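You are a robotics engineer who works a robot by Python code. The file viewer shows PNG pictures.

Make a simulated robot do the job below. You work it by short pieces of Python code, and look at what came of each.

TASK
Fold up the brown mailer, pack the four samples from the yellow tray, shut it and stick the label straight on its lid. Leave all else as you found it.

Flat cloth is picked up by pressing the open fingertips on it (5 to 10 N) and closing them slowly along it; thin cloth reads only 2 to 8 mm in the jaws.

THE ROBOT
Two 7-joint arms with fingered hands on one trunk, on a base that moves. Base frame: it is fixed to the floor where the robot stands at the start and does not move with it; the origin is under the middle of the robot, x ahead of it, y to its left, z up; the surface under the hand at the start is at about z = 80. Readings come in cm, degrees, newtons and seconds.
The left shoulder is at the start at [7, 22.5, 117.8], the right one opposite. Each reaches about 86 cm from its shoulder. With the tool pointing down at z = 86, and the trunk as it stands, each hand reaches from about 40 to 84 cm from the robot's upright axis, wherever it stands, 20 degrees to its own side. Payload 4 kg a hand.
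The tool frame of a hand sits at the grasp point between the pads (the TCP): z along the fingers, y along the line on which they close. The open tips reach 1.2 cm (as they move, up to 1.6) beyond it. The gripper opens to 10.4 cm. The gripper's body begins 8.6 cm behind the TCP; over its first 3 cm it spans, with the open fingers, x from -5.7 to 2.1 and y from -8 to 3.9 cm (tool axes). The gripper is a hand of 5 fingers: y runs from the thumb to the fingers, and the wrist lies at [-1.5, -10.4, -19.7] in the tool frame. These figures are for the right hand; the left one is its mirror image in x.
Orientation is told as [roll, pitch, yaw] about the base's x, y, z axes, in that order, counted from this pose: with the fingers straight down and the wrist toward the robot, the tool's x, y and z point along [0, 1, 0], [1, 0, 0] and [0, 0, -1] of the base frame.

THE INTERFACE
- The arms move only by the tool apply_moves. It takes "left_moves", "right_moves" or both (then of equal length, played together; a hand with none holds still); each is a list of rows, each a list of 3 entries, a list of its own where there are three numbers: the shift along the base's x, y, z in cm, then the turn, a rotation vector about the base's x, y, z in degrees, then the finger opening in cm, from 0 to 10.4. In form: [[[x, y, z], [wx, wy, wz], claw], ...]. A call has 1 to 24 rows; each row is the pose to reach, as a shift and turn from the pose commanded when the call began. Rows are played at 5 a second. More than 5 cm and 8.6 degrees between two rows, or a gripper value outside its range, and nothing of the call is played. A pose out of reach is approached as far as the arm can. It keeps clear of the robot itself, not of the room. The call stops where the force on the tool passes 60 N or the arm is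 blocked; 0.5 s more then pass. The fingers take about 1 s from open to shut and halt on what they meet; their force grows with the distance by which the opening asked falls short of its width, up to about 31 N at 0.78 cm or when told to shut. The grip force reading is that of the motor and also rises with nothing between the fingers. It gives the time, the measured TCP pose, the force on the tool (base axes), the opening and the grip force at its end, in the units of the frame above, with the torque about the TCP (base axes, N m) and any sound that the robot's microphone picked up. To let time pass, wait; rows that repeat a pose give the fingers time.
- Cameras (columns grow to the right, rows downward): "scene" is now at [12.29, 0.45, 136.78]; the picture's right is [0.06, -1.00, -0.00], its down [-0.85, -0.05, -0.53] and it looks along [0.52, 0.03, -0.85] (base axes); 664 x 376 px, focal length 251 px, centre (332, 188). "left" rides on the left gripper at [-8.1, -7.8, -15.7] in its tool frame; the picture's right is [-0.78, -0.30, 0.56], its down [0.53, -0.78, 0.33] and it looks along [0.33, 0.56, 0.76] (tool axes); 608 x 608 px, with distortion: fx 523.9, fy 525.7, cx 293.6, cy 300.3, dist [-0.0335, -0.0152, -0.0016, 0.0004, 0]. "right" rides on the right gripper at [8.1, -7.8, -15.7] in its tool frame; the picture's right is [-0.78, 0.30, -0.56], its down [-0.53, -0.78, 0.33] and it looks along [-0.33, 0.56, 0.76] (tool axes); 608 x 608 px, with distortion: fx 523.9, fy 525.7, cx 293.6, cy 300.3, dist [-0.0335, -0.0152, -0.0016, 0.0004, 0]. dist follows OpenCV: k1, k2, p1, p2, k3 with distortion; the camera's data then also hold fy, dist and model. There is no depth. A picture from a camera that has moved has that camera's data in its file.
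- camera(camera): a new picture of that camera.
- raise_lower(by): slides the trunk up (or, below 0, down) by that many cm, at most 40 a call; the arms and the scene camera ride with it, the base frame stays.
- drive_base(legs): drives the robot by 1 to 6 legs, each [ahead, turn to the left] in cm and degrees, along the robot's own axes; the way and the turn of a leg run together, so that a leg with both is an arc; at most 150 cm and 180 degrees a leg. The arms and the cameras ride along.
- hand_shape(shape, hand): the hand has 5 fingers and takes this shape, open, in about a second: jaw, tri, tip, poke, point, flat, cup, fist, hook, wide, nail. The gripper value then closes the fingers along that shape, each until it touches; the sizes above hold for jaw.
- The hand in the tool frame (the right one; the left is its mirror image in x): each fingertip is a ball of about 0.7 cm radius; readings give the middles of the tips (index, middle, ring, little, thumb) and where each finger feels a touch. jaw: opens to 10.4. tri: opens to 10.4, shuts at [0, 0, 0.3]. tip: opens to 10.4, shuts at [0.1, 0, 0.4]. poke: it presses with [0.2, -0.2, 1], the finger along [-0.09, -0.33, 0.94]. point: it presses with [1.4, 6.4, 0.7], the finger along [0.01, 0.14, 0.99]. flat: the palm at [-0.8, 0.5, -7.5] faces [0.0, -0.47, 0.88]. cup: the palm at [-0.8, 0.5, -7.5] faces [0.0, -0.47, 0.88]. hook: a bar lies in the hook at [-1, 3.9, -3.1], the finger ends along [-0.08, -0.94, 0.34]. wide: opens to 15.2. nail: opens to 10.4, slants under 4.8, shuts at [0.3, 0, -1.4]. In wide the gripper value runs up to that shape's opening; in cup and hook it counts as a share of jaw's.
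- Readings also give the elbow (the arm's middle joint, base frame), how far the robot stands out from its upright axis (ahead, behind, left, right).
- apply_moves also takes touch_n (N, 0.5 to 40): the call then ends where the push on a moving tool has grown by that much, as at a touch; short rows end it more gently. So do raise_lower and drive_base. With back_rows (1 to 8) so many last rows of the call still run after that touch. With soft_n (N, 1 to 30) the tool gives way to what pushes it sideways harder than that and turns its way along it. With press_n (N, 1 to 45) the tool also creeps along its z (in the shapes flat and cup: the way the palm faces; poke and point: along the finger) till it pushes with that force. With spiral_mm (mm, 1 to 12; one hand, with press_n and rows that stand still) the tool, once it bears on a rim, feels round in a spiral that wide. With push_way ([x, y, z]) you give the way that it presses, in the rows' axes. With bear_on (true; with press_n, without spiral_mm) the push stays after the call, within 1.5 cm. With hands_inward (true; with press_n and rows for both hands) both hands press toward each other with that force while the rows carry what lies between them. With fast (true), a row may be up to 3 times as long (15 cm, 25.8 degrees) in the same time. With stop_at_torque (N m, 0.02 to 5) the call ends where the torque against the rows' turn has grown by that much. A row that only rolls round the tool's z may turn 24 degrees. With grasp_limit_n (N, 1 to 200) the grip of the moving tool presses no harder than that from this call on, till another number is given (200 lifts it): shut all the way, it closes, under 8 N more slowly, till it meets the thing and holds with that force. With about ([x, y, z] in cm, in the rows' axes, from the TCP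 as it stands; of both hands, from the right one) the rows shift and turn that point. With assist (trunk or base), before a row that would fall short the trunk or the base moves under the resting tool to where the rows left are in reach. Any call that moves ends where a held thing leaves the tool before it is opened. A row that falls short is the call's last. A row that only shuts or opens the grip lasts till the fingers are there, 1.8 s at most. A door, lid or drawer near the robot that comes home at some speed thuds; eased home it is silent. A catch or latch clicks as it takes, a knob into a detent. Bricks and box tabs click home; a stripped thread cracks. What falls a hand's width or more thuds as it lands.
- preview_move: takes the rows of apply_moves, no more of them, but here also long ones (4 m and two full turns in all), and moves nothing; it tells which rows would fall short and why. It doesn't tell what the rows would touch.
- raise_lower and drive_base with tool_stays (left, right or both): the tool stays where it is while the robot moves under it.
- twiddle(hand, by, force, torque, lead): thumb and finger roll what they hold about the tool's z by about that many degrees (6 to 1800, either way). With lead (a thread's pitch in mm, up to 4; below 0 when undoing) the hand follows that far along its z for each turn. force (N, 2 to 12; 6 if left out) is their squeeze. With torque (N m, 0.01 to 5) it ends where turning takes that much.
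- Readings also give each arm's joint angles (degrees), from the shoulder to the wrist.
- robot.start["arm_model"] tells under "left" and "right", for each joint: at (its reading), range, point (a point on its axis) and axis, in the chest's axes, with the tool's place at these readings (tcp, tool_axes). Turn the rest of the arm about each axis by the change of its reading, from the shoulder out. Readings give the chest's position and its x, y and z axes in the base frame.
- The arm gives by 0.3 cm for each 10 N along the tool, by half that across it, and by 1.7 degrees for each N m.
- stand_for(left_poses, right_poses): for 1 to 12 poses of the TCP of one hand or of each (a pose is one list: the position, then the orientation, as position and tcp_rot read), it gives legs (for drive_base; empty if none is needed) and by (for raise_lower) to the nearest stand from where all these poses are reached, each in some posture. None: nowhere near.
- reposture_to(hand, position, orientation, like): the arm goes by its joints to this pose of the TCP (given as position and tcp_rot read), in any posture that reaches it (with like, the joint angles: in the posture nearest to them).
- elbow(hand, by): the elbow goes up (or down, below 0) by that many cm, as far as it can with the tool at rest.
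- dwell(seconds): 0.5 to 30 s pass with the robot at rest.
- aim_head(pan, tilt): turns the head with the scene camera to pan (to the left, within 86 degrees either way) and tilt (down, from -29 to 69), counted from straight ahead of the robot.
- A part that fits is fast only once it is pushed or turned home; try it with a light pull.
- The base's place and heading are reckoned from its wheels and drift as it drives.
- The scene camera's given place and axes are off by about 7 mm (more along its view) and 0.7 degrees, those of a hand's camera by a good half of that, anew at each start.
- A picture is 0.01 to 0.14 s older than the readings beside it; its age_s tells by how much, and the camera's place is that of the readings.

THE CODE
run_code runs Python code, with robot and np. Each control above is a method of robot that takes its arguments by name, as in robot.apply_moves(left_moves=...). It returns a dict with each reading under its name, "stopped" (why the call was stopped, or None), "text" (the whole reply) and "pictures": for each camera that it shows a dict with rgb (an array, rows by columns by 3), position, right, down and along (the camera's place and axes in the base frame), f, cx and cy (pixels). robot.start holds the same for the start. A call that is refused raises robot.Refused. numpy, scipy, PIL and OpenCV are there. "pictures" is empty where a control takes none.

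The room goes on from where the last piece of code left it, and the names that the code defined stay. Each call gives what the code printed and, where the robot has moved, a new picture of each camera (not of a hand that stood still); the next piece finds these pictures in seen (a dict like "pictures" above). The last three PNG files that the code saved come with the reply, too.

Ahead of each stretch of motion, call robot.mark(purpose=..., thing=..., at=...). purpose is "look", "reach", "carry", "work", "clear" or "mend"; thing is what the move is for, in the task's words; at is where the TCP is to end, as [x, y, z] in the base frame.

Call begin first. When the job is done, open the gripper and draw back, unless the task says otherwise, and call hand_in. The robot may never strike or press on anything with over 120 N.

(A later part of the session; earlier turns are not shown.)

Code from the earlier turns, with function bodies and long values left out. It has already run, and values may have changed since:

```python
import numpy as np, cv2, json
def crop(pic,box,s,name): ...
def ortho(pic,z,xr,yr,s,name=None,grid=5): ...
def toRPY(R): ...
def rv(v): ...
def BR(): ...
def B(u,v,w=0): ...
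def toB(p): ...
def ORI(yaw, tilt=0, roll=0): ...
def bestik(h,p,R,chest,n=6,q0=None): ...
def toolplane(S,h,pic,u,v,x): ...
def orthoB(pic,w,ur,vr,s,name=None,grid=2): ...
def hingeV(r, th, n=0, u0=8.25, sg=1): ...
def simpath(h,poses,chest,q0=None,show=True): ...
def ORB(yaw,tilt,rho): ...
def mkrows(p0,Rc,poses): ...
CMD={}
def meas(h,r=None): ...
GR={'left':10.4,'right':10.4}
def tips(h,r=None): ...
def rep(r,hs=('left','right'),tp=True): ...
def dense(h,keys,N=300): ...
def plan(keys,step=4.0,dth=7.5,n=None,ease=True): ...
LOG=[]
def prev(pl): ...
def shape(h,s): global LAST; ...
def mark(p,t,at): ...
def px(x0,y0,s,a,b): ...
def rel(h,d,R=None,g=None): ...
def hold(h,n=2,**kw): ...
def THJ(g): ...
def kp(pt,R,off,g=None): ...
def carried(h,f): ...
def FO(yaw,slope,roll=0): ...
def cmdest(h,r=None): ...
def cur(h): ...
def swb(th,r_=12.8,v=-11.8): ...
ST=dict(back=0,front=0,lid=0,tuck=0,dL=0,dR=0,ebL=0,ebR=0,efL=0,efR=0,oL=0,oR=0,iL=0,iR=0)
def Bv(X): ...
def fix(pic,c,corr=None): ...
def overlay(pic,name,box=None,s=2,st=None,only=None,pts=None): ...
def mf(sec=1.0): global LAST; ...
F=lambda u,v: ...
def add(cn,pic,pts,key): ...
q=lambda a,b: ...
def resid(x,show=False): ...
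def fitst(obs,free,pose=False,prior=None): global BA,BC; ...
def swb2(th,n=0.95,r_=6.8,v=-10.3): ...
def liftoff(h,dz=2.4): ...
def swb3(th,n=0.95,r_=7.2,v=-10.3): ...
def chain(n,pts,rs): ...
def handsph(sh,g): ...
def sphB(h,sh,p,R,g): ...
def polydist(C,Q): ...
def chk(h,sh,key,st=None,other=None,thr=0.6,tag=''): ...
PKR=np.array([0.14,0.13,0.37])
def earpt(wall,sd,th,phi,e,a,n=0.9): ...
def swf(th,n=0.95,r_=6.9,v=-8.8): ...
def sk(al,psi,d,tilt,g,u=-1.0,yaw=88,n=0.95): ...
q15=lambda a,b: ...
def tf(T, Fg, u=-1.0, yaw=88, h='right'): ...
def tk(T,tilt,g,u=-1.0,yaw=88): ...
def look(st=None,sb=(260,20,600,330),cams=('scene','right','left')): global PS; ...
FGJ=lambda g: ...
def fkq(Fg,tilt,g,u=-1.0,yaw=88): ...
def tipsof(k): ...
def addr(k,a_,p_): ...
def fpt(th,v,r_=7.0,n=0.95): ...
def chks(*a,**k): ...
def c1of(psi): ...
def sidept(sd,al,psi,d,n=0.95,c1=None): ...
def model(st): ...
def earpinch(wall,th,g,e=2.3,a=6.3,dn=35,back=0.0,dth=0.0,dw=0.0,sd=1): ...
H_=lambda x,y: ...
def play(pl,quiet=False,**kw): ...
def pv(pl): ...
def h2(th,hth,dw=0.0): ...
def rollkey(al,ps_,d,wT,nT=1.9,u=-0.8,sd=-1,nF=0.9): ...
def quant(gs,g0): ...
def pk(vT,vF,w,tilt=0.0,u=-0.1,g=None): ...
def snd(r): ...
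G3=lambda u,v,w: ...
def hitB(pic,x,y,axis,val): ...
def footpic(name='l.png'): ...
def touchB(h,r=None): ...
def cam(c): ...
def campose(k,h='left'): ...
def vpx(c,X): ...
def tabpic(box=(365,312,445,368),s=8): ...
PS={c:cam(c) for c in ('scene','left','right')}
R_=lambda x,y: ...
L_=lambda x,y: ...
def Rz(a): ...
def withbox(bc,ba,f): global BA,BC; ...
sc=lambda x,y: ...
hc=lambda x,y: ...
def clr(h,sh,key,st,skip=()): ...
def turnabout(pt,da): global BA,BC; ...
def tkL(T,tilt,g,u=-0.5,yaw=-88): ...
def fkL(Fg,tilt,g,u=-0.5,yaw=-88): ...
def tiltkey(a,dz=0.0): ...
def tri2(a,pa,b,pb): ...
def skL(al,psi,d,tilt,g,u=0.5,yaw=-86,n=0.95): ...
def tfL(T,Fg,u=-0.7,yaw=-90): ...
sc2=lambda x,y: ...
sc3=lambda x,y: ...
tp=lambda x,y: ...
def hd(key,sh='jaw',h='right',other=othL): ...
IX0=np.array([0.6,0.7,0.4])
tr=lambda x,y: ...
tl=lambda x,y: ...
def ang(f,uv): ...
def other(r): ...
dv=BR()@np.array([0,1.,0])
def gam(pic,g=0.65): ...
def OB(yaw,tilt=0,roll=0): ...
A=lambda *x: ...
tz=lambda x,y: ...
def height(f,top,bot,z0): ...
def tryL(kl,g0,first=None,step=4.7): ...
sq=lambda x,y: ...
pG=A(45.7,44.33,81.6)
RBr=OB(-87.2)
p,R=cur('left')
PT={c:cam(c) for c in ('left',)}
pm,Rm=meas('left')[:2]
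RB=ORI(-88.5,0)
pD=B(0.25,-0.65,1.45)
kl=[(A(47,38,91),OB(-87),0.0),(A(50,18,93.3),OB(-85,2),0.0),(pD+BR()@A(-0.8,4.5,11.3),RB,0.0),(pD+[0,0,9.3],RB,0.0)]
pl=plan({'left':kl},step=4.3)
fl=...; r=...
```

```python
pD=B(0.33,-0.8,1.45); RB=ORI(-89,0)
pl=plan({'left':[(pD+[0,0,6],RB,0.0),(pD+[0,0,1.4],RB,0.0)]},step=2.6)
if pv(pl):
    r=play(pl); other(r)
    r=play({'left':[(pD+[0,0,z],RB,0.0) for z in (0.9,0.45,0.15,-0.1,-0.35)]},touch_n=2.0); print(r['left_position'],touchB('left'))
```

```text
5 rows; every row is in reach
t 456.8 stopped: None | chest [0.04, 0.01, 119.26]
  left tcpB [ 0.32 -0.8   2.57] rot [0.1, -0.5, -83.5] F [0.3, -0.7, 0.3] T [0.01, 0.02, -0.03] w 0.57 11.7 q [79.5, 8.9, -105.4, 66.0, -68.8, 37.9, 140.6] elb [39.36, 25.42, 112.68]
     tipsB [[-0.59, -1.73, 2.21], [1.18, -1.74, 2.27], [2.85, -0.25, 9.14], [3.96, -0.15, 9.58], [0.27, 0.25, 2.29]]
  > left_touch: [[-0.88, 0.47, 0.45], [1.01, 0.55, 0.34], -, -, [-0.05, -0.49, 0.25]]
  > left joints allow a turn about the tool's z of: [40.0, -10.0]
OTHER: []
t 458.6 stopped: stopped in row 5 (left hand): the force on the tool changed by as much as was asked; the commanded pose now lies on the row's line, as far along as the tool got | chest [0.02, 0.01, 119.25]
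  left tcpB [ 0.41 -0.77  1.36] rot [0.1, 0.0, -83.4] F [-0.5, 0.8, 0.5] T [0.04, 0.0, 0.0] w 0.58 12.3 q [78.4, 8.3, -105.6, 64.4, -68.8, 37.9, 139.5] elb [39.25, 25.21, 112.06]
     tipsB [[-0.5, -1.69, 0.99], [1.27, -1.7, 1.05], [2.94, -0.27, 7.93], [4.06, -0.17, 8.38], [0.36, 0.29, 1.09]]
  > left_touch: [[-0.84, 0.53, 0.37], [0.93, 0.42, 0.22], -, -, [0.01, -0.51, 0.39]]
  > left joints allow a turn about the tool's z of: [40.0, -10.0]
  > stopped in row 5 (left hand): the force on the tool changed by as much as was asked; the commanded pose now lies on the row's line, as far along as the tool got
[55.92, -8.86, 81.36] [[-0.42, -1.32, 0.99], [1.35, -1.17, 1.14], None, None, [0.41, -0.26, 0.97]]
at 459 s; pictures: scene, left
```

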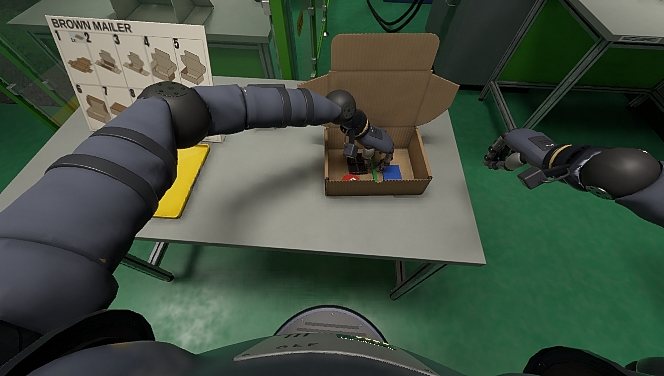

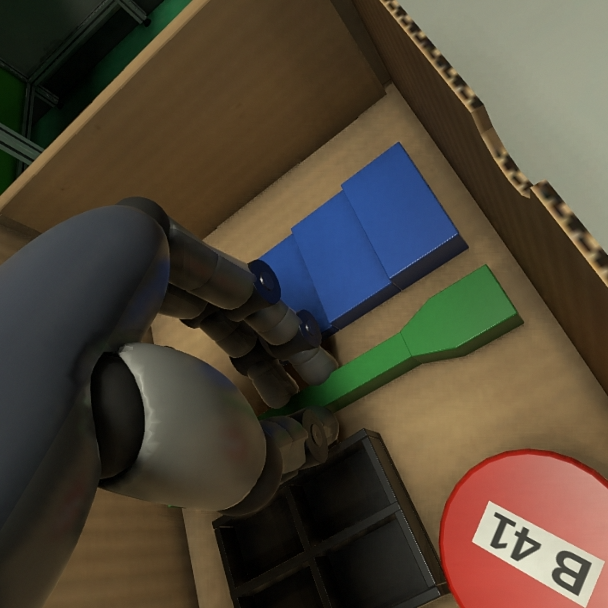

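```python
def dustpt(sd,phi,h,e,n=0.95,back=None,lid=None):
    back=ST['back'] if back is None else back; lid=ST['lid'] if lid is None else lid
    b=np.radians(back); o=A(8.25+8.35*np.cos(b),sd*11.55,0.24+8.35*np.sin(b)); t=np.radians(back+lid); f=np.radians(phi)
    a=A(np.cos(t),0,np.sin(t)); N=A(-np.sin(t),0,np.cos(t)); V=A(0,sd,0)
    return B(*(o+a*h+(V*np.cos(f)+N*np.sin(f))*e+(V*np.sin(f)-N*np.cos(f))*n))
def mind(h,sh,key,st,other=None,skip=('idxtip','thtip')):
    s_=dict(ST); s_.update(st); N,C,Rr_=sphB(h,sh,*key); N=np.array(N); m=~np.isin(N,skip); best=(9,'')
    for k,Q in model(s_).items():
        d=(polydist(C,Q)-Rr_); d[~m]=9
        if k in ('dL','dR','tuck'): d=d+np.where(np.isin(N,['idx']),0.5,0)
        i=d.argmin()
        if d[i]<best[0]: best=(round(float(d[i]),2),k+'/'+N[i])
    tb=(C[:,2]-Rr_).min()
    if tb<best[0]: best=(round(float(tb),2),'table')
    if other is not None:
        x=hd(key,sh,h,other)
        if x[0]<best[0]: best=(x[0],'hand '+x[1]+'-'+x[2])
    return best
pLm,RLm=meas('left')[:2]; othL=('tri',np.array(pLm),RLm,1.3)
for sh,off in (('poke',PKR),('jaw',IX0)):
  for ph in (-8,20,60,100,140,165):
    res=[]
    for yaw in (30,45,60,75,90,105):
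      for tilt in (45,60,75):
        for roll in (-40,-20,0,20,40):
            k=kp(dustpt(-1,ph,5.6,5.3),ORI(yaw,tilt,roll),off,0.0)
            res.append((mind('right',sh,k,dict(dR=max(ph,0)),othL),yaw,tilt,roll))
    res.sort(key=lambda x:-x[0][0]); ok=[r_ for r_ in res if r_[0][0]>0.6]
    print(sh,ph,len(ok),[(y,t,ro) for _,y,t,ro in ok if ro in (0,-20)][:24],res[0])
```

```text
poke -8 27 [(105, 75, 0), (105, 60, 0), (105, 75, -20), (90, 75, 0), (105, 45, 0)] ((1.81, 'dR/idx'), 105, 45, 40)
poke 20 32 [(105, 75, 0), (105, 60, 0), (105, 75, -20), (90, 75, 0), (105, 45, 0), (90, 60, 0)] ((1.16, 'dR/idx'), 105, 75, 40)
poke 60 62 [(105, 75, 0), (105, 75, -20), (90, 75, 0), (105, 60, 0), (90, 75, -20), (105, 60, -20), (75, 75, 0), (90, 60, 0), (75, 60, 0), (75, 75, -20), (90, 60, -20), (105, 45, 0), (60, 75, 0), (90, 45, 0), (60, 60, 0), (75, 45, 0), (75, 60, -20), (60, 75, -20), (45, 75, 0), (60, 45, 0), (105, 45, -20)] ((1.26, 'dR/idx'), 105, 75, 40)
poke 100 78 [(105, 75, -20), (90, 75, -20), (90, 75, 0), (75, 75, 0), (105, 75, 0), (75, 75, -20), (105, 60, -20), (60, 75, 0), (90, 60, -20), (60, 75, -20), (90, 60, 0), (105, 60, 0), (75, 60, 0), (45, 75, 0), (75, 60, -20), (60, 60, 0), (45, 75, -20), (60, 60, -20), (45, 60, 0), (30, 75, 0), (90, 45, -20), (75, 45, 0), (60, 45, 0), (105, 45, -20)] ((1.33, 'dR/idx'), 105, 75, -40)
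poke 140 58 [(60, 75, -20), (75, 75, -20), (45, 75, -20), (45, 75, 0), (60, 75, 0), (30, 75, 0), (75, 60, -20), (75, 75, 0), (30, 75, -20), (60, 60, -20), (45, 60, -20), (45, 60, 0), (60, 60, 0), (30, 60, 0), (30, 60, -20), (60, 45, -20), (45, 45, -20), (45, 45, 0), (30, 45, 0), (30, 45, -20), (90, 75, -20), (75, 45, -20), (75, 60, 0), (60, 45, 0)] ((1.34, 'dR/idx'), 75, 75, -40)
poke 165 28 [(30, 75, -20), (45, 75, -20), (60, 75, -20), (45, 75, 0), (45, 60, -20), (30, 60, -20), (30, 60, 0), (30, 45, -20), (60, 60, -20), (45, 60, 0), (45, 45, -20), (30, 75, 0), (30, 45, 0)] ((1.34, 'dR/idx'), 45, 75, -40)
jaw -8 27 [(105, 75, 0), (105, 60, 0), (105, 75, -20), (105, 45, 0), (90, 75, 0), (90, 60, 0), (105, 60, -20), (90, 45, 0), (90, 75, -20)] ((1.74, 'dR/idx'), 105, 45, 20)
jaw 20 27 [(105, 75, 0), (105, 60, 0), (105, 75, -20), (90, 75, 0), (105, 45, 0), (90, 60, 0), (105, 60, -20), (90, 75, -20), (90, 45, 0), (75, 75, 0)] ((1.24, 'dR/idx'), 105, 45, 40)
jaw 60 69 [(75, 75, 0), (90, 60, 0), (90, 75, 0), (90, 75, -20), (75, 75, -20), (90, 60, -20), (75, 60, 0), (90, 45, 0), (60, 75, 0), (75, 45, 0), (60, 60, 0), (75, 60, -20), (60, 75, -20), (90, 45, -20), (60, 45, 0), (45, 75, 0), (45, 60, 0), (60, 60, -20), (75, 45, -20), (105, 45, 0), (105, 60, 0), (105, 75, 0), (45, 75, -20), (105, 45, -20)] ((1.26, 'dR/idx'), 75, 45, 40)
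jaw 100 44 [(45, 75, 0), (45, 75, -20), (45, 60, 0), (30, 75, 0), (30, 60, 0), (45, 60, -20), (30, 75, -20), (45, 45, 0), (30, 45, 0), (30, 60, -20), (45, 45, -20), (60, 45, 0), (60, 60, 0), (60, 75, 0), (60, 45, -20), (60, 60, -20), (60, 75, -20), (30, 45, -20)] ((1.28, 'dR/idx'), 30, 45, 40)
jaw 140 9 [(30, 45, -20), (30, 60, -20), (30, 45, 0), (30, 60, 0), (30, 75, -20), (30, 75, 0)] ((0.65, 'dR/midtip'), 30, 45, -20)
jaw 165 0 [] ((0.07, 'dR/midtip'), 30, 45, -40)
at 459 s; pictures: none, as the robot has not moved
```

```python
CMD.pop('left',None); p,R=cur('left')
mark('work','let go of green bar and hold brown mailer down by its floor',p)
r=play({'left':[(p-dv*0.1,R,1.35)]},quiet=True)
CMD.pop('left',None); p,R=cur('left')
r=play({'left':[(p,R,1.35)]*5},press_n=18,bear_on=True); print(touchB('left'))
mark('reach','right dust flap of brown mailer',dustpt(-1,-8,5.6,5.3))
_=shape('right','poke'); GR['right']=0.0
CMD.pop('right',None)
O0=ORI(93,64,0)
kr=[kp(B(3,-25.5,14),ORI(62,48),PKR,0.0),kp(B(10.6,-21.5,14.2),O0,PKR,0.0),kp(dustpt(-1,-7,5.6,5.4),O0,PKR,0.0)]
plR=plan({'right':kr},step=4)
print([mind('right','poke',k,{},othL,skip=()) for k in plR['right'][-6:]]); pv(plR)
```

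```text
t 460.6 stopped: None | chest [-0.14, 0.14, 119.3]
  left tcpB [ 0.46 -0.82  1.42] rot [0.4, 0.0, -83.3] F [-0.5, 0.6, 17.5] T [0.2, 0.07, 0.0] w 1.31 0.0 q [78.2, 7.9, -105.6, 63.6, -68.8, 37.8, 139.4] elb [39.08, 25.34, 111.86]
     tipsB [[-0.44, -2.19, 1.02], [1.38, -1.97, 1.08], [2.95, -0.32, 8.01], [4.06, -0.21, 8.46], [0.37, 0.53, 1.17]]
  > left_mean force: [-0.61, 1.43, 13.37]
  > left_still pressing with: 18
  > left_touch: [[-0.88, 1.35, 1.13], -, -, -, [-0.44, -1.79, 1.16]]
  > right_mean force: [0.11, 0.09, -0.05]
  > left joints allow a turn about the tool's z of: [40.0, -10.0]
[[-0.38, -2.19, 0.28], None, None, None, [-0.02, 0.96, 0.26]]
right poke [[0.14, 0.05, 0.27], [-0.89, -0.31, -4.15], [-2.48, -0.71, -4.84], [-3.81, -0.89, -5.58], [1.39, 0.22, -3.66]] 0.0
[(6.48, 'dR/idxtip'), (5.25, 'dR/idxtip'), (4.19, 'dR/idxtip'), (3.16, 'dR/idxtip'), (1.42, 'dR/idxtip'), (1.1, 'dR/idx')]
16 rows; right hand would fall short: row 11, 12, 13, 14, 15, 16 (row 11: the arm is stretched; short by 1.4 cm and 5.0 degrees; no clear posture reaches the last pose from here; it does with the base 20.0 cm ahead and 0.0 to the left; with assist the robot looks for a place from which the rows are in reach)
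at 462 s; pictures: scene, left
```

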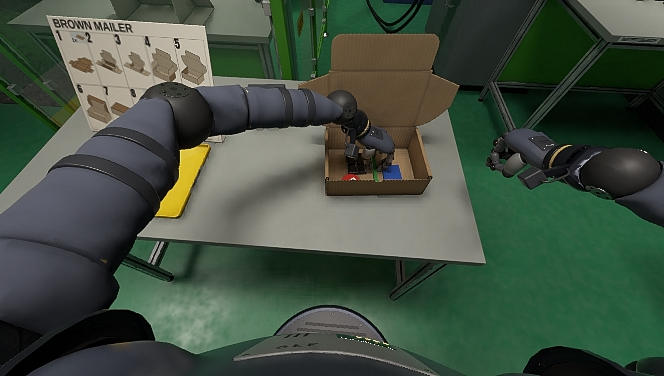

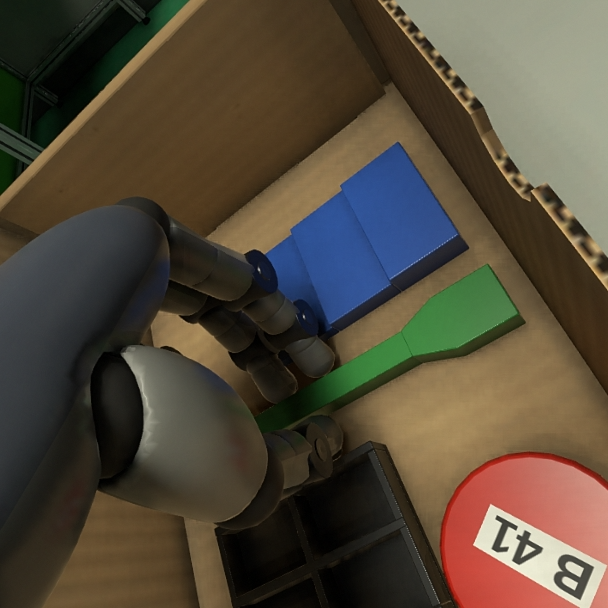

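```python
def OZ(yaw,tilt,spin):  # heading/tilt of tool z, then spin about tool z
    R=ORI(yaw,tilt,0); return rv(R[:,2]*spin)@R
SH={'right':A(7,-22.5,119),'left':A(7,22.5,119)}
def wdist(h,k): return np.linalg.norm(k[0]+k[1]@A(-1.5 if h=='right' else 1.5,-10.4,-19.7)-SH[h])
print([round(wdist('right',k),1) for k in plR['right']])
pLm,RLm=meas('left')[:2]; othL=('tri',np.array(pLm),RLm,1.3)
for ph in (-8,20,60,100,140,165):
    res=[]
    for yaw in (15,30,45,60,75,90):
      for tilt in (55,70,85):
        for spin in (0,30,60,90):
            k=kp(dustpt(-1,ph,5.6,5.3),OZ(yaw,tilt,spin),PKR,0.0)
            if wdist('right',k)>62.5: continue
            res.append((mind('right','poke',k,dict(dR=max(ph,0)),othL),yaw,tilt,spin,round(wdist('right',k))))
    res.sort(key=lambda x:-x[0][0]); ok=[r_ for r_ in res if r_[0][0]>0.55]
    print(ph,len(ok),sorted([(y,t,s) for _,y,t,s,w in ok]),res[0])
```

```text
[np.float64(34.5), np.float64(36.8), np.float64(39.4), np.float64(42.3), np.float64(45.3), np.float64(48.5), np.float64(51.7), np.float64(55.1), np.float64(58.5), np.float64(62.2), np.float64(66.1), np.float64(69.9), np.float64(73.1), np.float64(75.6), np.float64(75.0), np.float64(74.2)]
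-8 8 [(45, 85, 90), (60, 70, 60), (60, 85, 60), (60, 85, 90), (75, 70, 60), (75, 85, 60), (75, 85, 90), (90, 85, 90)] ((1.12, 'dR/th'), 75, 85, 60, 61)
20 18 [(45, 70, 90), (45, 85, 90), (60, 55, 60), (60, 70, 60), (60, 70, 90), (60, 85, 60), (60, 85, 90), (75, 55, 30), (75, 55, 60), (75, 70, 30), (75, 70, 60), (75, 70, 90), (75, 85, 60), (75, 85, 90), (90, 55, 60), (90, 70, 60), (90, 70, 90), (90, 85, 90)] ((1.17, 'dR/idx'), 90, 85, 90, 60)
60 51 [(15, 55, 60), (15, 70, 60), (15, 70, 90), (15, 85, 90), (30, 55, 30), (30, 55, 60), (30, 70, 30), (30, 70, 60), (30, 70, 90), (30, 85, 30), (30, 85, 60), (30, 85, 90), (45, 55, 30), (45, 55, 60), (45, 70, 0), (45, 70, 30), (45, 70, 60), (45, 70, 90), (45, 85, 0), (45, 85, 30), (45, 85, 60), (45, 85, 90), (60, 55, 0), (60, 55, 30), (60, 55, 60), (60, 55, 90), (60, 70, 0), (60, 70, 30), (60, 70, 60), (60, 70, 90), (60, 85, 0), (60, 85, 30), (60, 85, 60), (60, 85, 90), (75, 55, 0), (75, 55, 30), (75, 55, 60), (75, 55, 90), (75, 70, 30), (75, 70, 60), (75, 70, 90), (75, 85, 30), (75, 85, 60), (75, 85, 90), (90, 55, 30), (90, 55, 60), (90, 55, 90), (90, 70, 60), (90, 70, 90), (90, 85, 60), (90, 85, 90)] ((1.35, 'dR/idx'), 90, 85, 90, 56)
100 66 [(15, 55, 0), (15, 55, 30), (15, 55, 60), (15, 55, 90), (15, 70, 0), (15, 70, 30), (15, 70, 60), (15, 70, 90), (15, 85, 0), (15, 85, 60), (15, 85, 90), (30, 55, 0), (30, 55, 30), (30, 55, 60), (30, 55, 90), (30, 70, 0), (30, 70, 30), (30, 70, 60), (30, 70, 90), (30, 85, 0), (30, 85, 30), (30, 85, 60), (30, 85, 90), (45, 55, 0), (45, 55, 30), (45, 55, 60), (45, 55, 90), (45, 70, 0), (45, 70, 30), (45, 70, 60), (45, 70, 90), (45, 85, 0), (45, 85, 30), (45, 85, 60), (45, 85, 90), (60, 55, 0), (60, 55, 30), (60, 55, 60), (60, 55, 90), (60, 70, 0), (60, 70, 30), (60, 70, 60), (60, 70, 90), (60, 85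, 0), (60, 85, 30), (60, 85, 60), (60, 85, 90), (75, 55, 0), (75, 55, 30), (75, 55, 60), (75, 55, 90), (75, 70, 0), (75, 70, 30), (75, 70, 60), (75, 70, 90), (75, 85, 30), (75, 85, 60), (75, 85, 90), (90, 55, 30), (90, 55, 60), (90, 55, 90), (90, 70, 30), (90, 70, 60), (90, 70, 90), (90, 85, 60), (90, 85, 90)] ((1.36, 'dR/idx'), 60, 85, 90, 44)
140 54 [(15, 55, 0), (15, 55, 30), (15, 55, 60), (15, 55, 90), (15, 70, 0), (15, 70, 30), (15, 70, 60), (15, 70, 90), (15, 85, 90), (30, 55, 0), (30, 55, 30), (30, 55, 60), (30, 55, 90), (30, 70, 0), (30, 70, 30), (30, 70, 60), (30, 70, 90), (30, 85, 0), (30, 85, 90), (45, 55, 0), (45, 55, 30), (45, 55, 60), (45, 55, 90), (45, 70, 0), (45, 70, 30), (45, 70, 60), (45, 70, 90), (45, 85, 0), (45, 85, 30), (45, 85, 90), (60, 55, 0), (60, 55, 30), (60, 55, 60), (60, 55, 90), (60, 70, 0), (60, 70, 30), (60, 70, 60), (60, 70, 90), (60, 85, 0), (60, 85, 30), (60, 85, 60), (60, 85, 90), (75, 55, 30), (75, 55, 60), (75, 55, 90), (75, 70, 0), (75, 70, 30), (75, 70, 60), (75, 70, 90), (75, 85, 30), (75, 85, 60), (75, 85, 90), (90, 55, 90), (90, 70, 90)] ((1.33, 'dR/idx'), 15, 70, 90, 39)
165 32 [(15, 55, 0), (15, 55, 30), (15, 55, 60), (15, 55, 90), (15, 70, 30), (15, 70, 60), (15, 70, 90), (15, 85, 90), (30, 55, 0), (30, 55, 30), (30, 55, 60), (30, 55, 90), (30, 70, 0), (30, 70, 30), (30, 70, 60), (30, 70, 90), (45, 55, 0), (45, 55, 30), (45, 55, 60), (45, 55, 90), (45, 70, 0), (45, 70, 30), (45, 70, 60), (45, 70, 90), (45, 85, 0), (45, 85, 90), (60, 55, 90), (60, 70, 60), (60, 70, 90), (60, 85, 0), (60, 85, 60), (60, 85, 90)] ((1.27, 'dR/idx'), 15, 70, 90, 41)
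at 462 s; pictures: none, as the robot has not moved
```

```python
O0=OZ(72,77,62)
kr=[kp(B(2.5,-25.5,14),OZ(48,52,30),PKR,0.0),kp(B(10.4,-21.5,14.2),O0,PKR,0.0),kp(dustpt(-1,-6,5.6,5.4),O0,PKR,0.0)]
plR=plan({'right':kr},step=4)
print([mind('right','poke',k,{},othL,skip=()) for k in plR['right'][-6:]])
def foldkeys(sd,S,off):
    return [kp(dustpt(sd,ph,5.6,5.3,0.95,bk,ld),o,off,0.0) for ph,bk,ld,o in S]
S=[(10,88,2,O0),(30,90,5,OZ(71,76,62)),(55,90,6,OZ(68,74,63)),(80,89,4,OZ(64,72,64)),(105,87,0,OZ(59,70,65)),(130,86,-3,OZ(53,68,67)),(150,85.5,-5,OZ(48,67,69)),(165,85.5,-6,OZ(45,66,70))]
kf=foldkeys(-1,S,PKR)
print([mind('right','poke',k,dict(dR=s[0],back=s[1],lid=s[2]),othL) for k,s in zip(kf,S)])
pv(plR); pv({'right':plR['right']+kf})
```

```text
[(6.02, 'dR/idxtip'), (4.97, 'dR/idxtip'), (4.03, 'dR/idxtip'), (3.02, 'dR/idxtip'), (1.28, 'dR/idxtip'), (0.86, 'dR/th')]
[(0.87, 'dR/idx'), (1.05, 'dR/idx'), (1.2, 'dR/idx'), (1.26, 'dR/idx'), (1.26, 'dR/idx'), (1.23, 'dR/idx'), (1.18, 'dR/idx'), (1.12, 'dR/idx')]
14 rows; every row is in reach
22 rows; every row is in reach
at 462 s; pictures: scene
```

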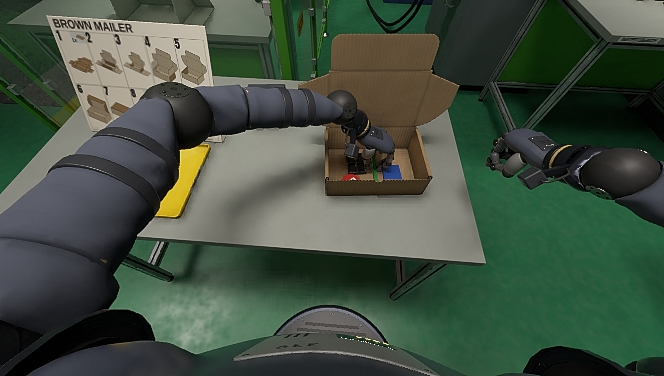

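```python
r=play(plR); other(r)
look(sb=(290,20,490,210))
```

```text
t 466.5 stopped: None | chest [-0.2, 0.07, 119.37]
  right tcpB [ 10.57 -17.19  13.59] rot [75.5, -27.2, -5.7] F [-0.1, 0.2, 0.1] T [-0.01, 0.01, 0.01] w 0.0 0.0 q [33.8, 30.9, -18.4, 53.8, 137.7, -51.3, -42.1] elb [24.22, -39.04, 97.1]
     tipsB [[10.45, -16.82, 13.78], [9.15, -21.78, 13.67], [9.26, -23.03, 12.33], [9.44, -24.04, 11.45], [8.82, -20.78, 14.91]]
  > left_still pressing with: 18
  > left_touch: [[-0.76, 1.53, 1.16], -, -, -, [-0.31, -1.73, 1.18]]
  > right joints allow a turn about the tool's z of: [140.0, -20.0]
OTHER: []
at 467 s; pictures: scene, right, s.png, r.png, l.png
```

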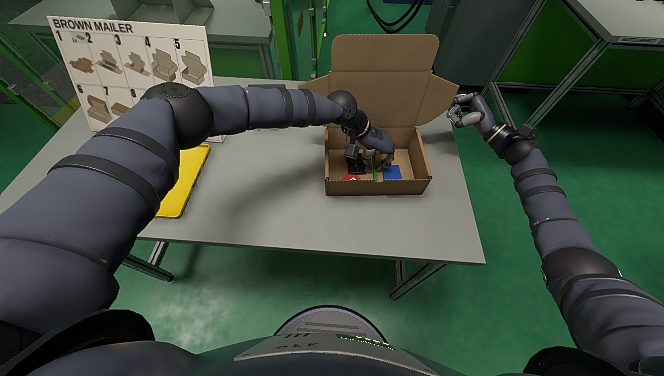

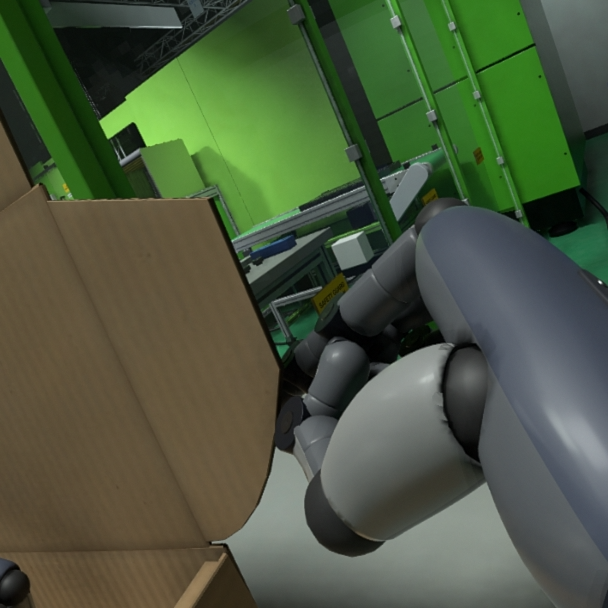

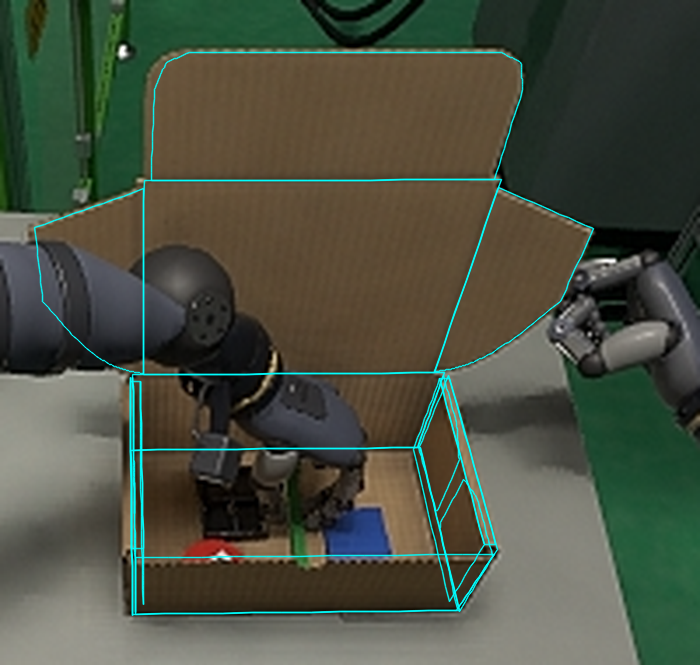

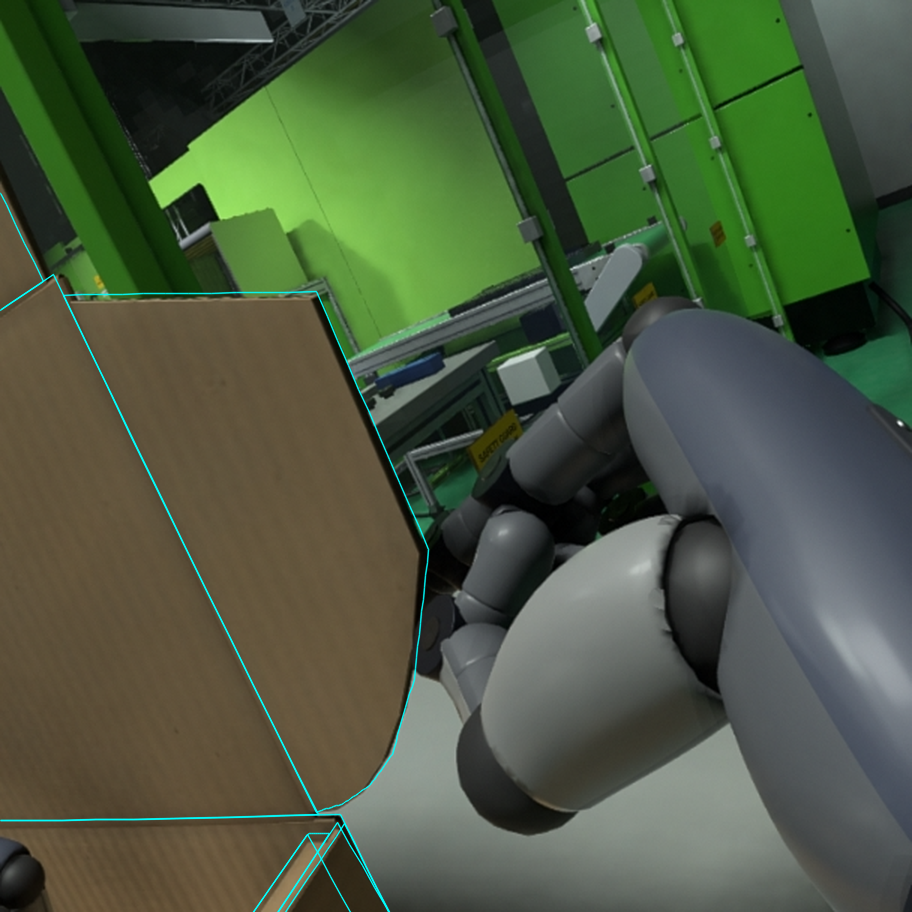

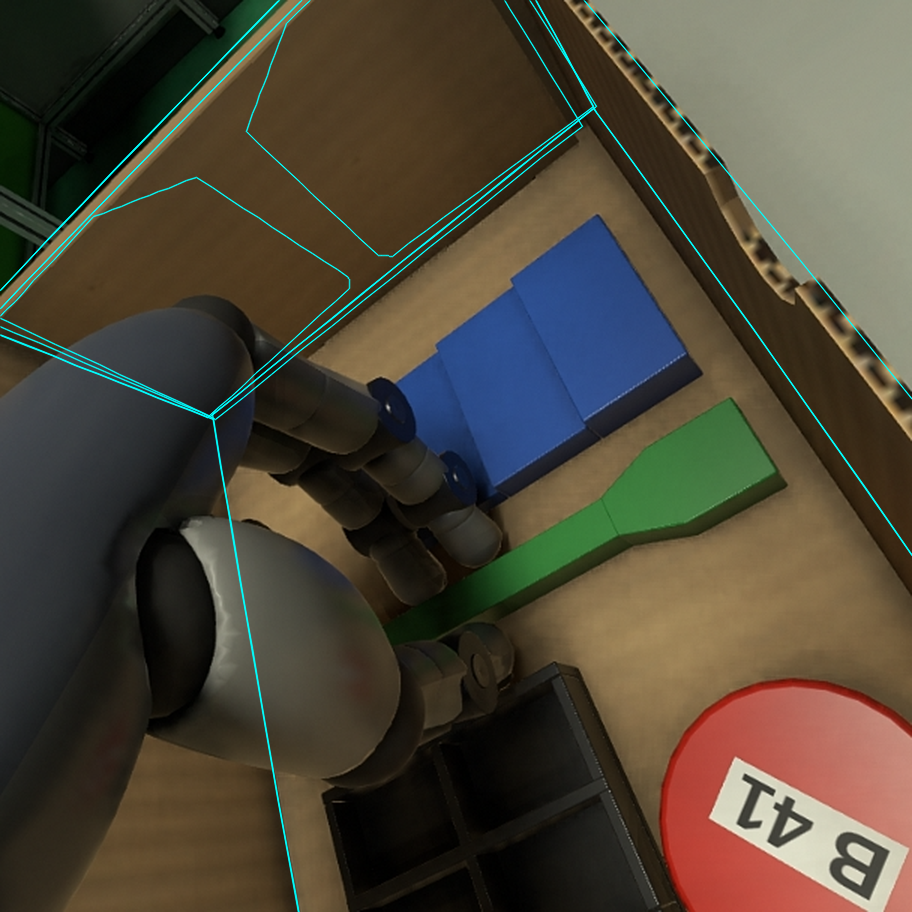

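```python
mark('work','fold right dust flap of brown mailer',kf[4][0])
kf=[(k[0]+[0,0,0.3],k[1],k[2]) for k in kf]
r=play(plan({'right':kf[:5]},step=1.9)); other(r); print(touchB('right'))
look(dict(dR=105,back=87,lid=0),sb=(290,20,490,210),cams=('scene','right'))
```

```text
t 468.6 stopped: None | chest [-0.2, 0.05, 119.37]
  right tcpB [  3.22 -11.42  14.83] rot [68.0, -23.2, -16.7] F [-0.6, -1.8, -1.3] T [0.01, -0.04, -0.04] w 0.0 0.0 q [15.7, 48.6, -30.2, 99.7, 127.0, -4.2, -19.1] elb [14.65, -46.55, 98.15]
     tipsB [[3.19, -11.08, 14.89], [0.76, -15.49, 15.51], [0.42, -16.83, 14.31], [0.26, -17.92, 13.53], [0.82, -14.34, 16.67]]
  > left_still pressing with: 18
  > left_touch: [[-0.86, 0.79, 0.78], [0.8, 0.32, 0.22], -, -, [-0.44, -1.22, 0.84]]
  > right_touch: [[0.49, 0.21, 1.05], -, -, -, -]
  > right joints allow a turn about the tool's z of: [30.0, -160.0]
OTHER: []
[[3.81, -10.41, 14.97], None, None, None, None]
at 469 s; pictures: scene, right, s.png, r.png
```

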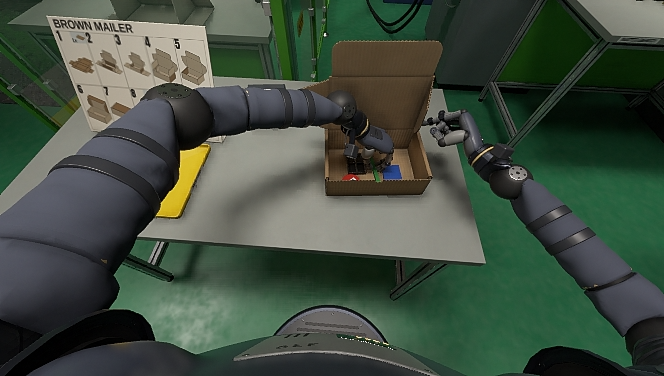

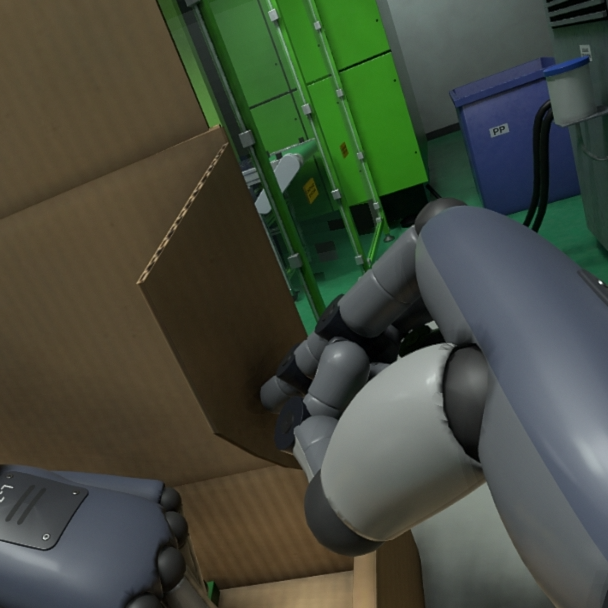

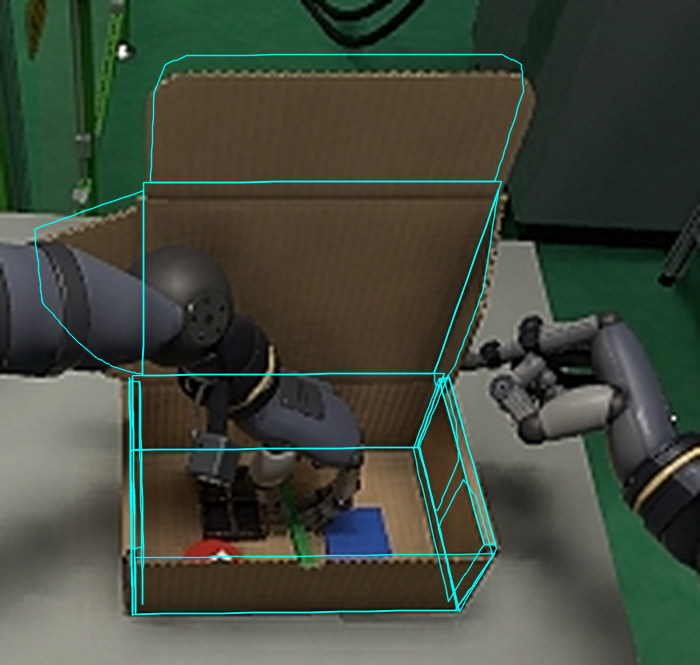

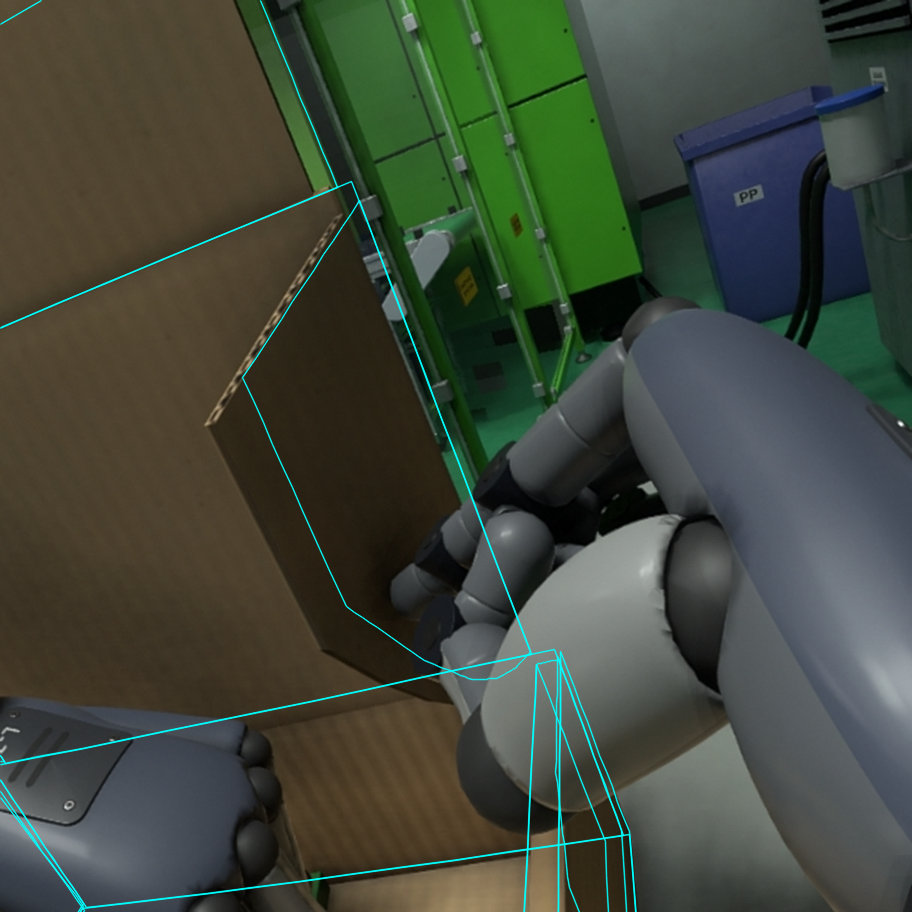

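```python
S2=[(120,87,0,OZ(56,69,66)),(133,86,-1,OZ(53,68,67)),(145,85.5,-2.5,OZ(50,67,68)),(156,85.5,-4,OZ(47,67,69)),(166,85.5,-5,OZ(45,66,70))]
kf2=foldkeys(-1,S2,PKR); kf2=[(k[0]+[0,0,0.3],k[1],k[2]) for k in kf2]
r=play({'right':kf2},touch_n=4); other(r); _=mf(0.5); print(touchB('right'))
look(dict(dR=165,back=85.5,lid=-4),sb=(290,20,490,210))
```

```text
t 471.6 stopped: None | chest [-0.22, 0.04, 119.37]
  right tcpB [ 7.16 -6.98 15.1 ] rot [64.7, -18.3, -31.6] F [-1.7, -1.3, 0.2] T [0.0, -0.02, -0.02] w 0.0 0.2 q [40.1, 49.2, -63.8, 105.2, 152.7, 34.8, -31.6] elb [22.32, -46.23, 102.35]
     tipsB [[7.34, -6.72, 15.12], [3.75, -10.22, 16.1], [2.93, -11.4, 14.96], [2.4, -12.4, 14.22], [4.24, -9.15, 17.23]]
  > left_still pressing with: 18
  > left_touch: [[-0.88, 1.33, 1.13], [1.18, 0.73, 0.96], -, -, [-0.48, -1.52, 1.14]]
  > right_touch: [[0.52, 0.42, 1.03], -, -, -, -]
  > right joints allow a turn about the tool's z of: [10.0, -20.0]
OTHER: []
['left_mean force: [-0.66, 2.15, 18.56]', 'left_touch: [[-0.92, 1.23, 1.07], [1.25, 0.82, 0.97], -, -, [-0.38, -1.52, 1.01]]', 'right_mean force: [-0.48, -0.89, 0.73]', 'right_touch: [[0.47, 0.41, 1.05], -, -, -, -]']
[[8.17, -6.28, 15.2], None, None, None, None]
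at 472 s; pictures: scene, right, s.png, r.png, l.png
```

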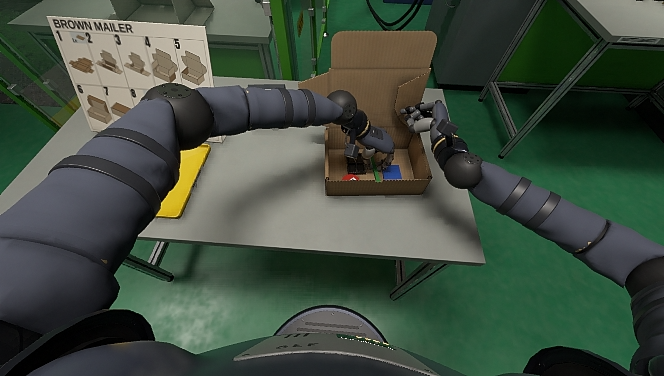

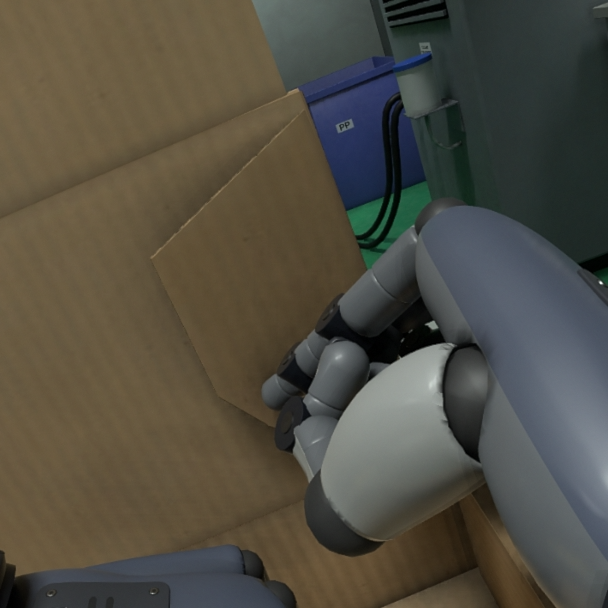

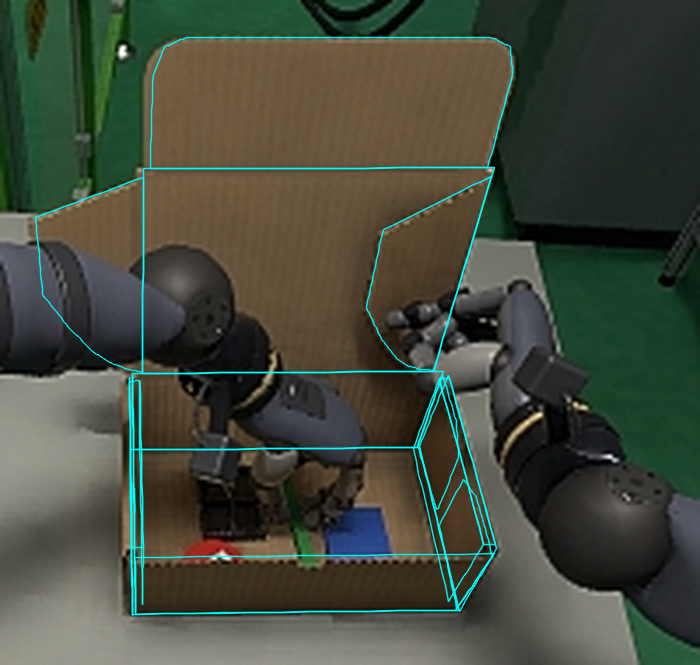

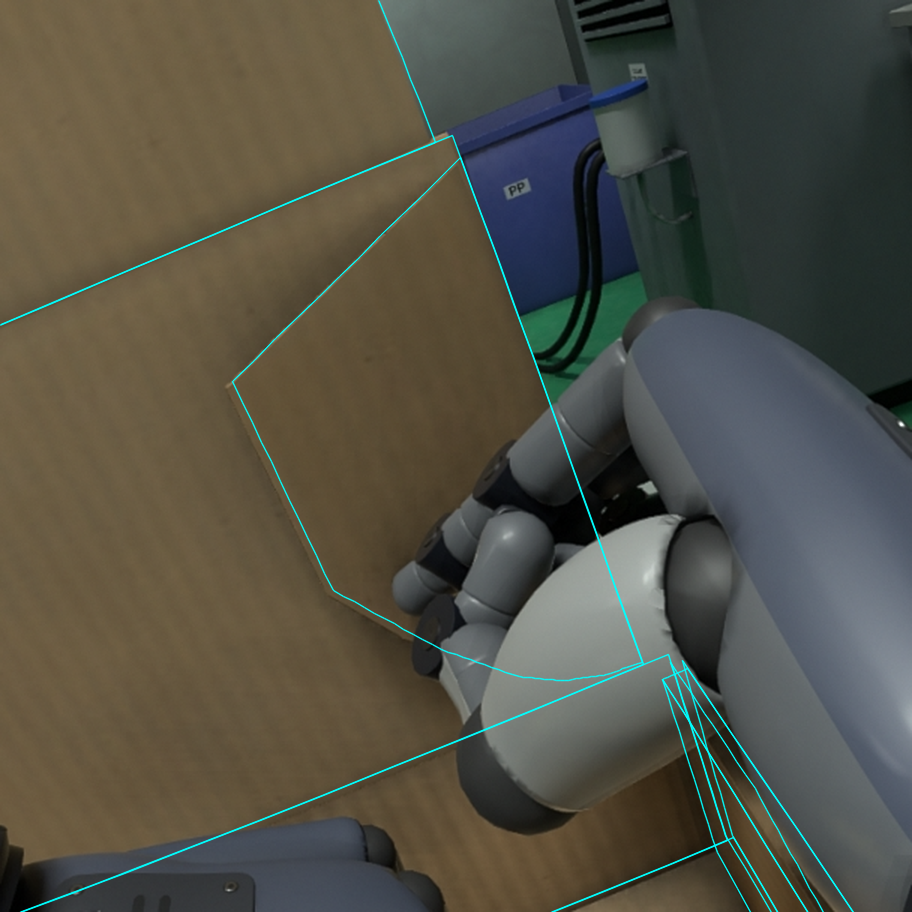

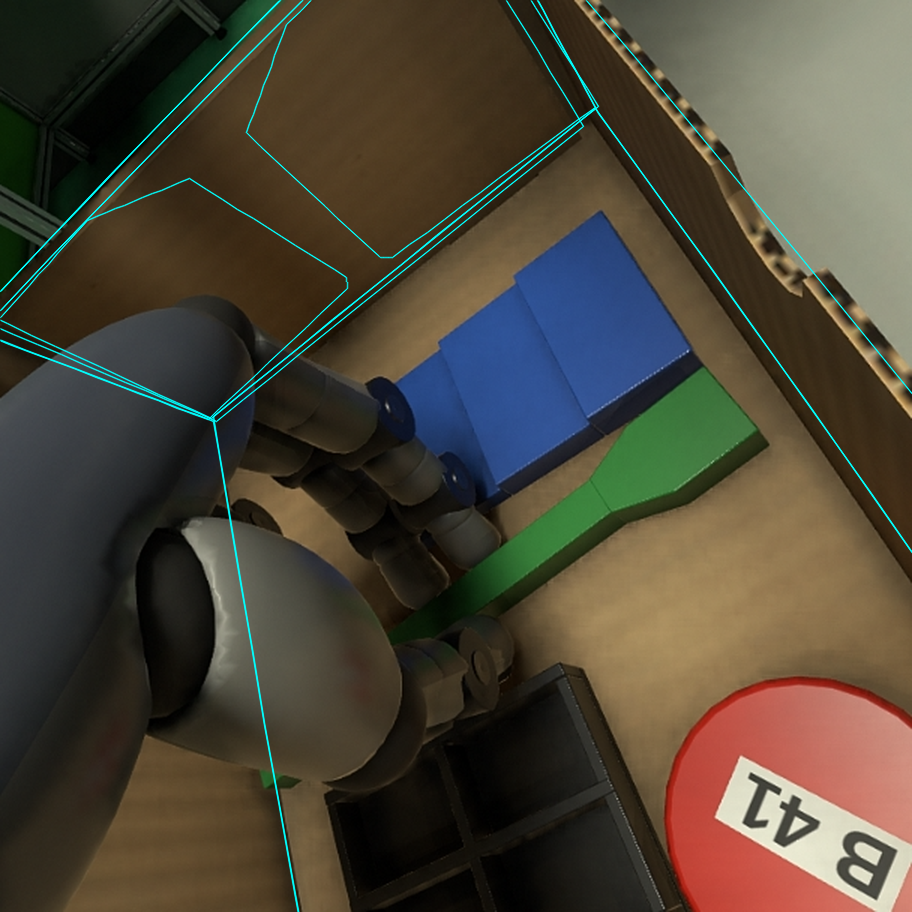

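```python
crop(gam(PS['left']),(190,70,410,260),4.5,'t.png')
for r_ in LOG[::-1]:
    if abs(r_['clock']-458.6)<0.1 and 'left' in r_['pictures']: crop(gam(r_['pictures']['left']),(190,70,410,260),4.5,'t2.png'); print('ok')
    if abs(r_['clock']-424.2)<0.1 and 'left' in r_['pictures']: crop(gam(r_['pictures']['left']),(150,0,400,220),4,'t3.png'); print('ok')
```

```text
at 472 s; pictures: t.png
```

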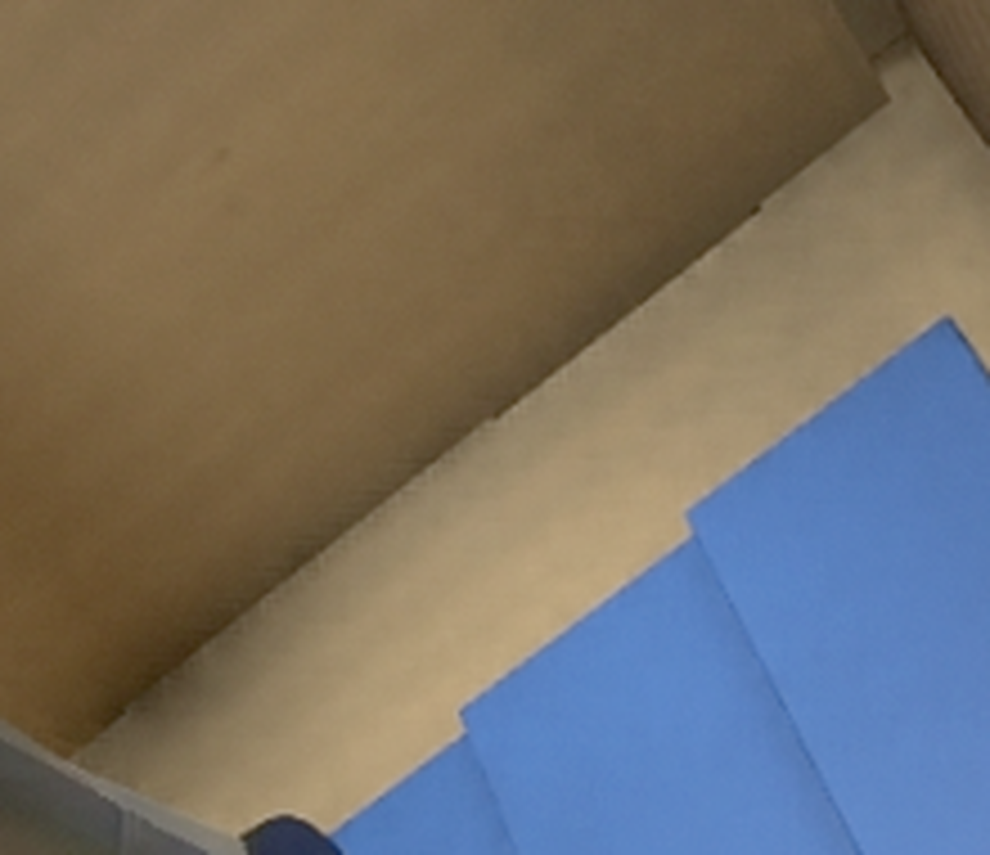

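```python
k3=foldkeys(-1,[(174,85.5,-5,OZ(44,66,70))],PKR); k3=[(k[0]+[0,0,0.3],k[1],k[2]) for k in k3]
r=play({'right':k3*2},quiet=True); print(r['right_ft_force'])
kb=foldkeys(-1,[(150,86,-3,OZ(47,66,68)),(120,86.5,-1,OZ(48,64,62)),(90,87,0,OZ(46,60,52))],PKR); kb=[(k[0]+[0,0,0.3],k[1],k[2]) for k in kb]
kb+=[(B(-1,-17,18.5),OZ(36,50,35),0.0),(B(-4,-17,24),OZ(26,38,20),0.0)]
plR=plan({'right':kb},step=3.5)
print([mind('right','poke',k,dict(dR=175),othL,skip=()) for k in plR['right']])
if pv(plR):
    mark('clear','right dust flap of brown mailer',kb[-1][0])
    r=play(plR); other(r)
    _=shape('right','tri')
    ST['dR']=86
    look(sb=(290,20,490,210),cams=('scene','right'))
```

```text
[-2.0, -0.2, 0.6]
[(1.27, 'dR/idxtip'), (3.84, 'dR/idxtip'), (4.55, 'dR/idxtip'), (5.24, 'lid/idxtip'), (7.21, 'oR/idxtip'), (9, ''), (9, ''), (9, ''), (9, '')]
9 rows; right hand would fall short: row 9 (row 9: joint 3, 5 at its end (1 is at the shoulder); short by 1.3 cm and 3.0 degrees; another posture of the arm reaches the last pose; with assist the robot looks for a place from which the rows are in reach)
at 473 s; pictures: scene, right
```

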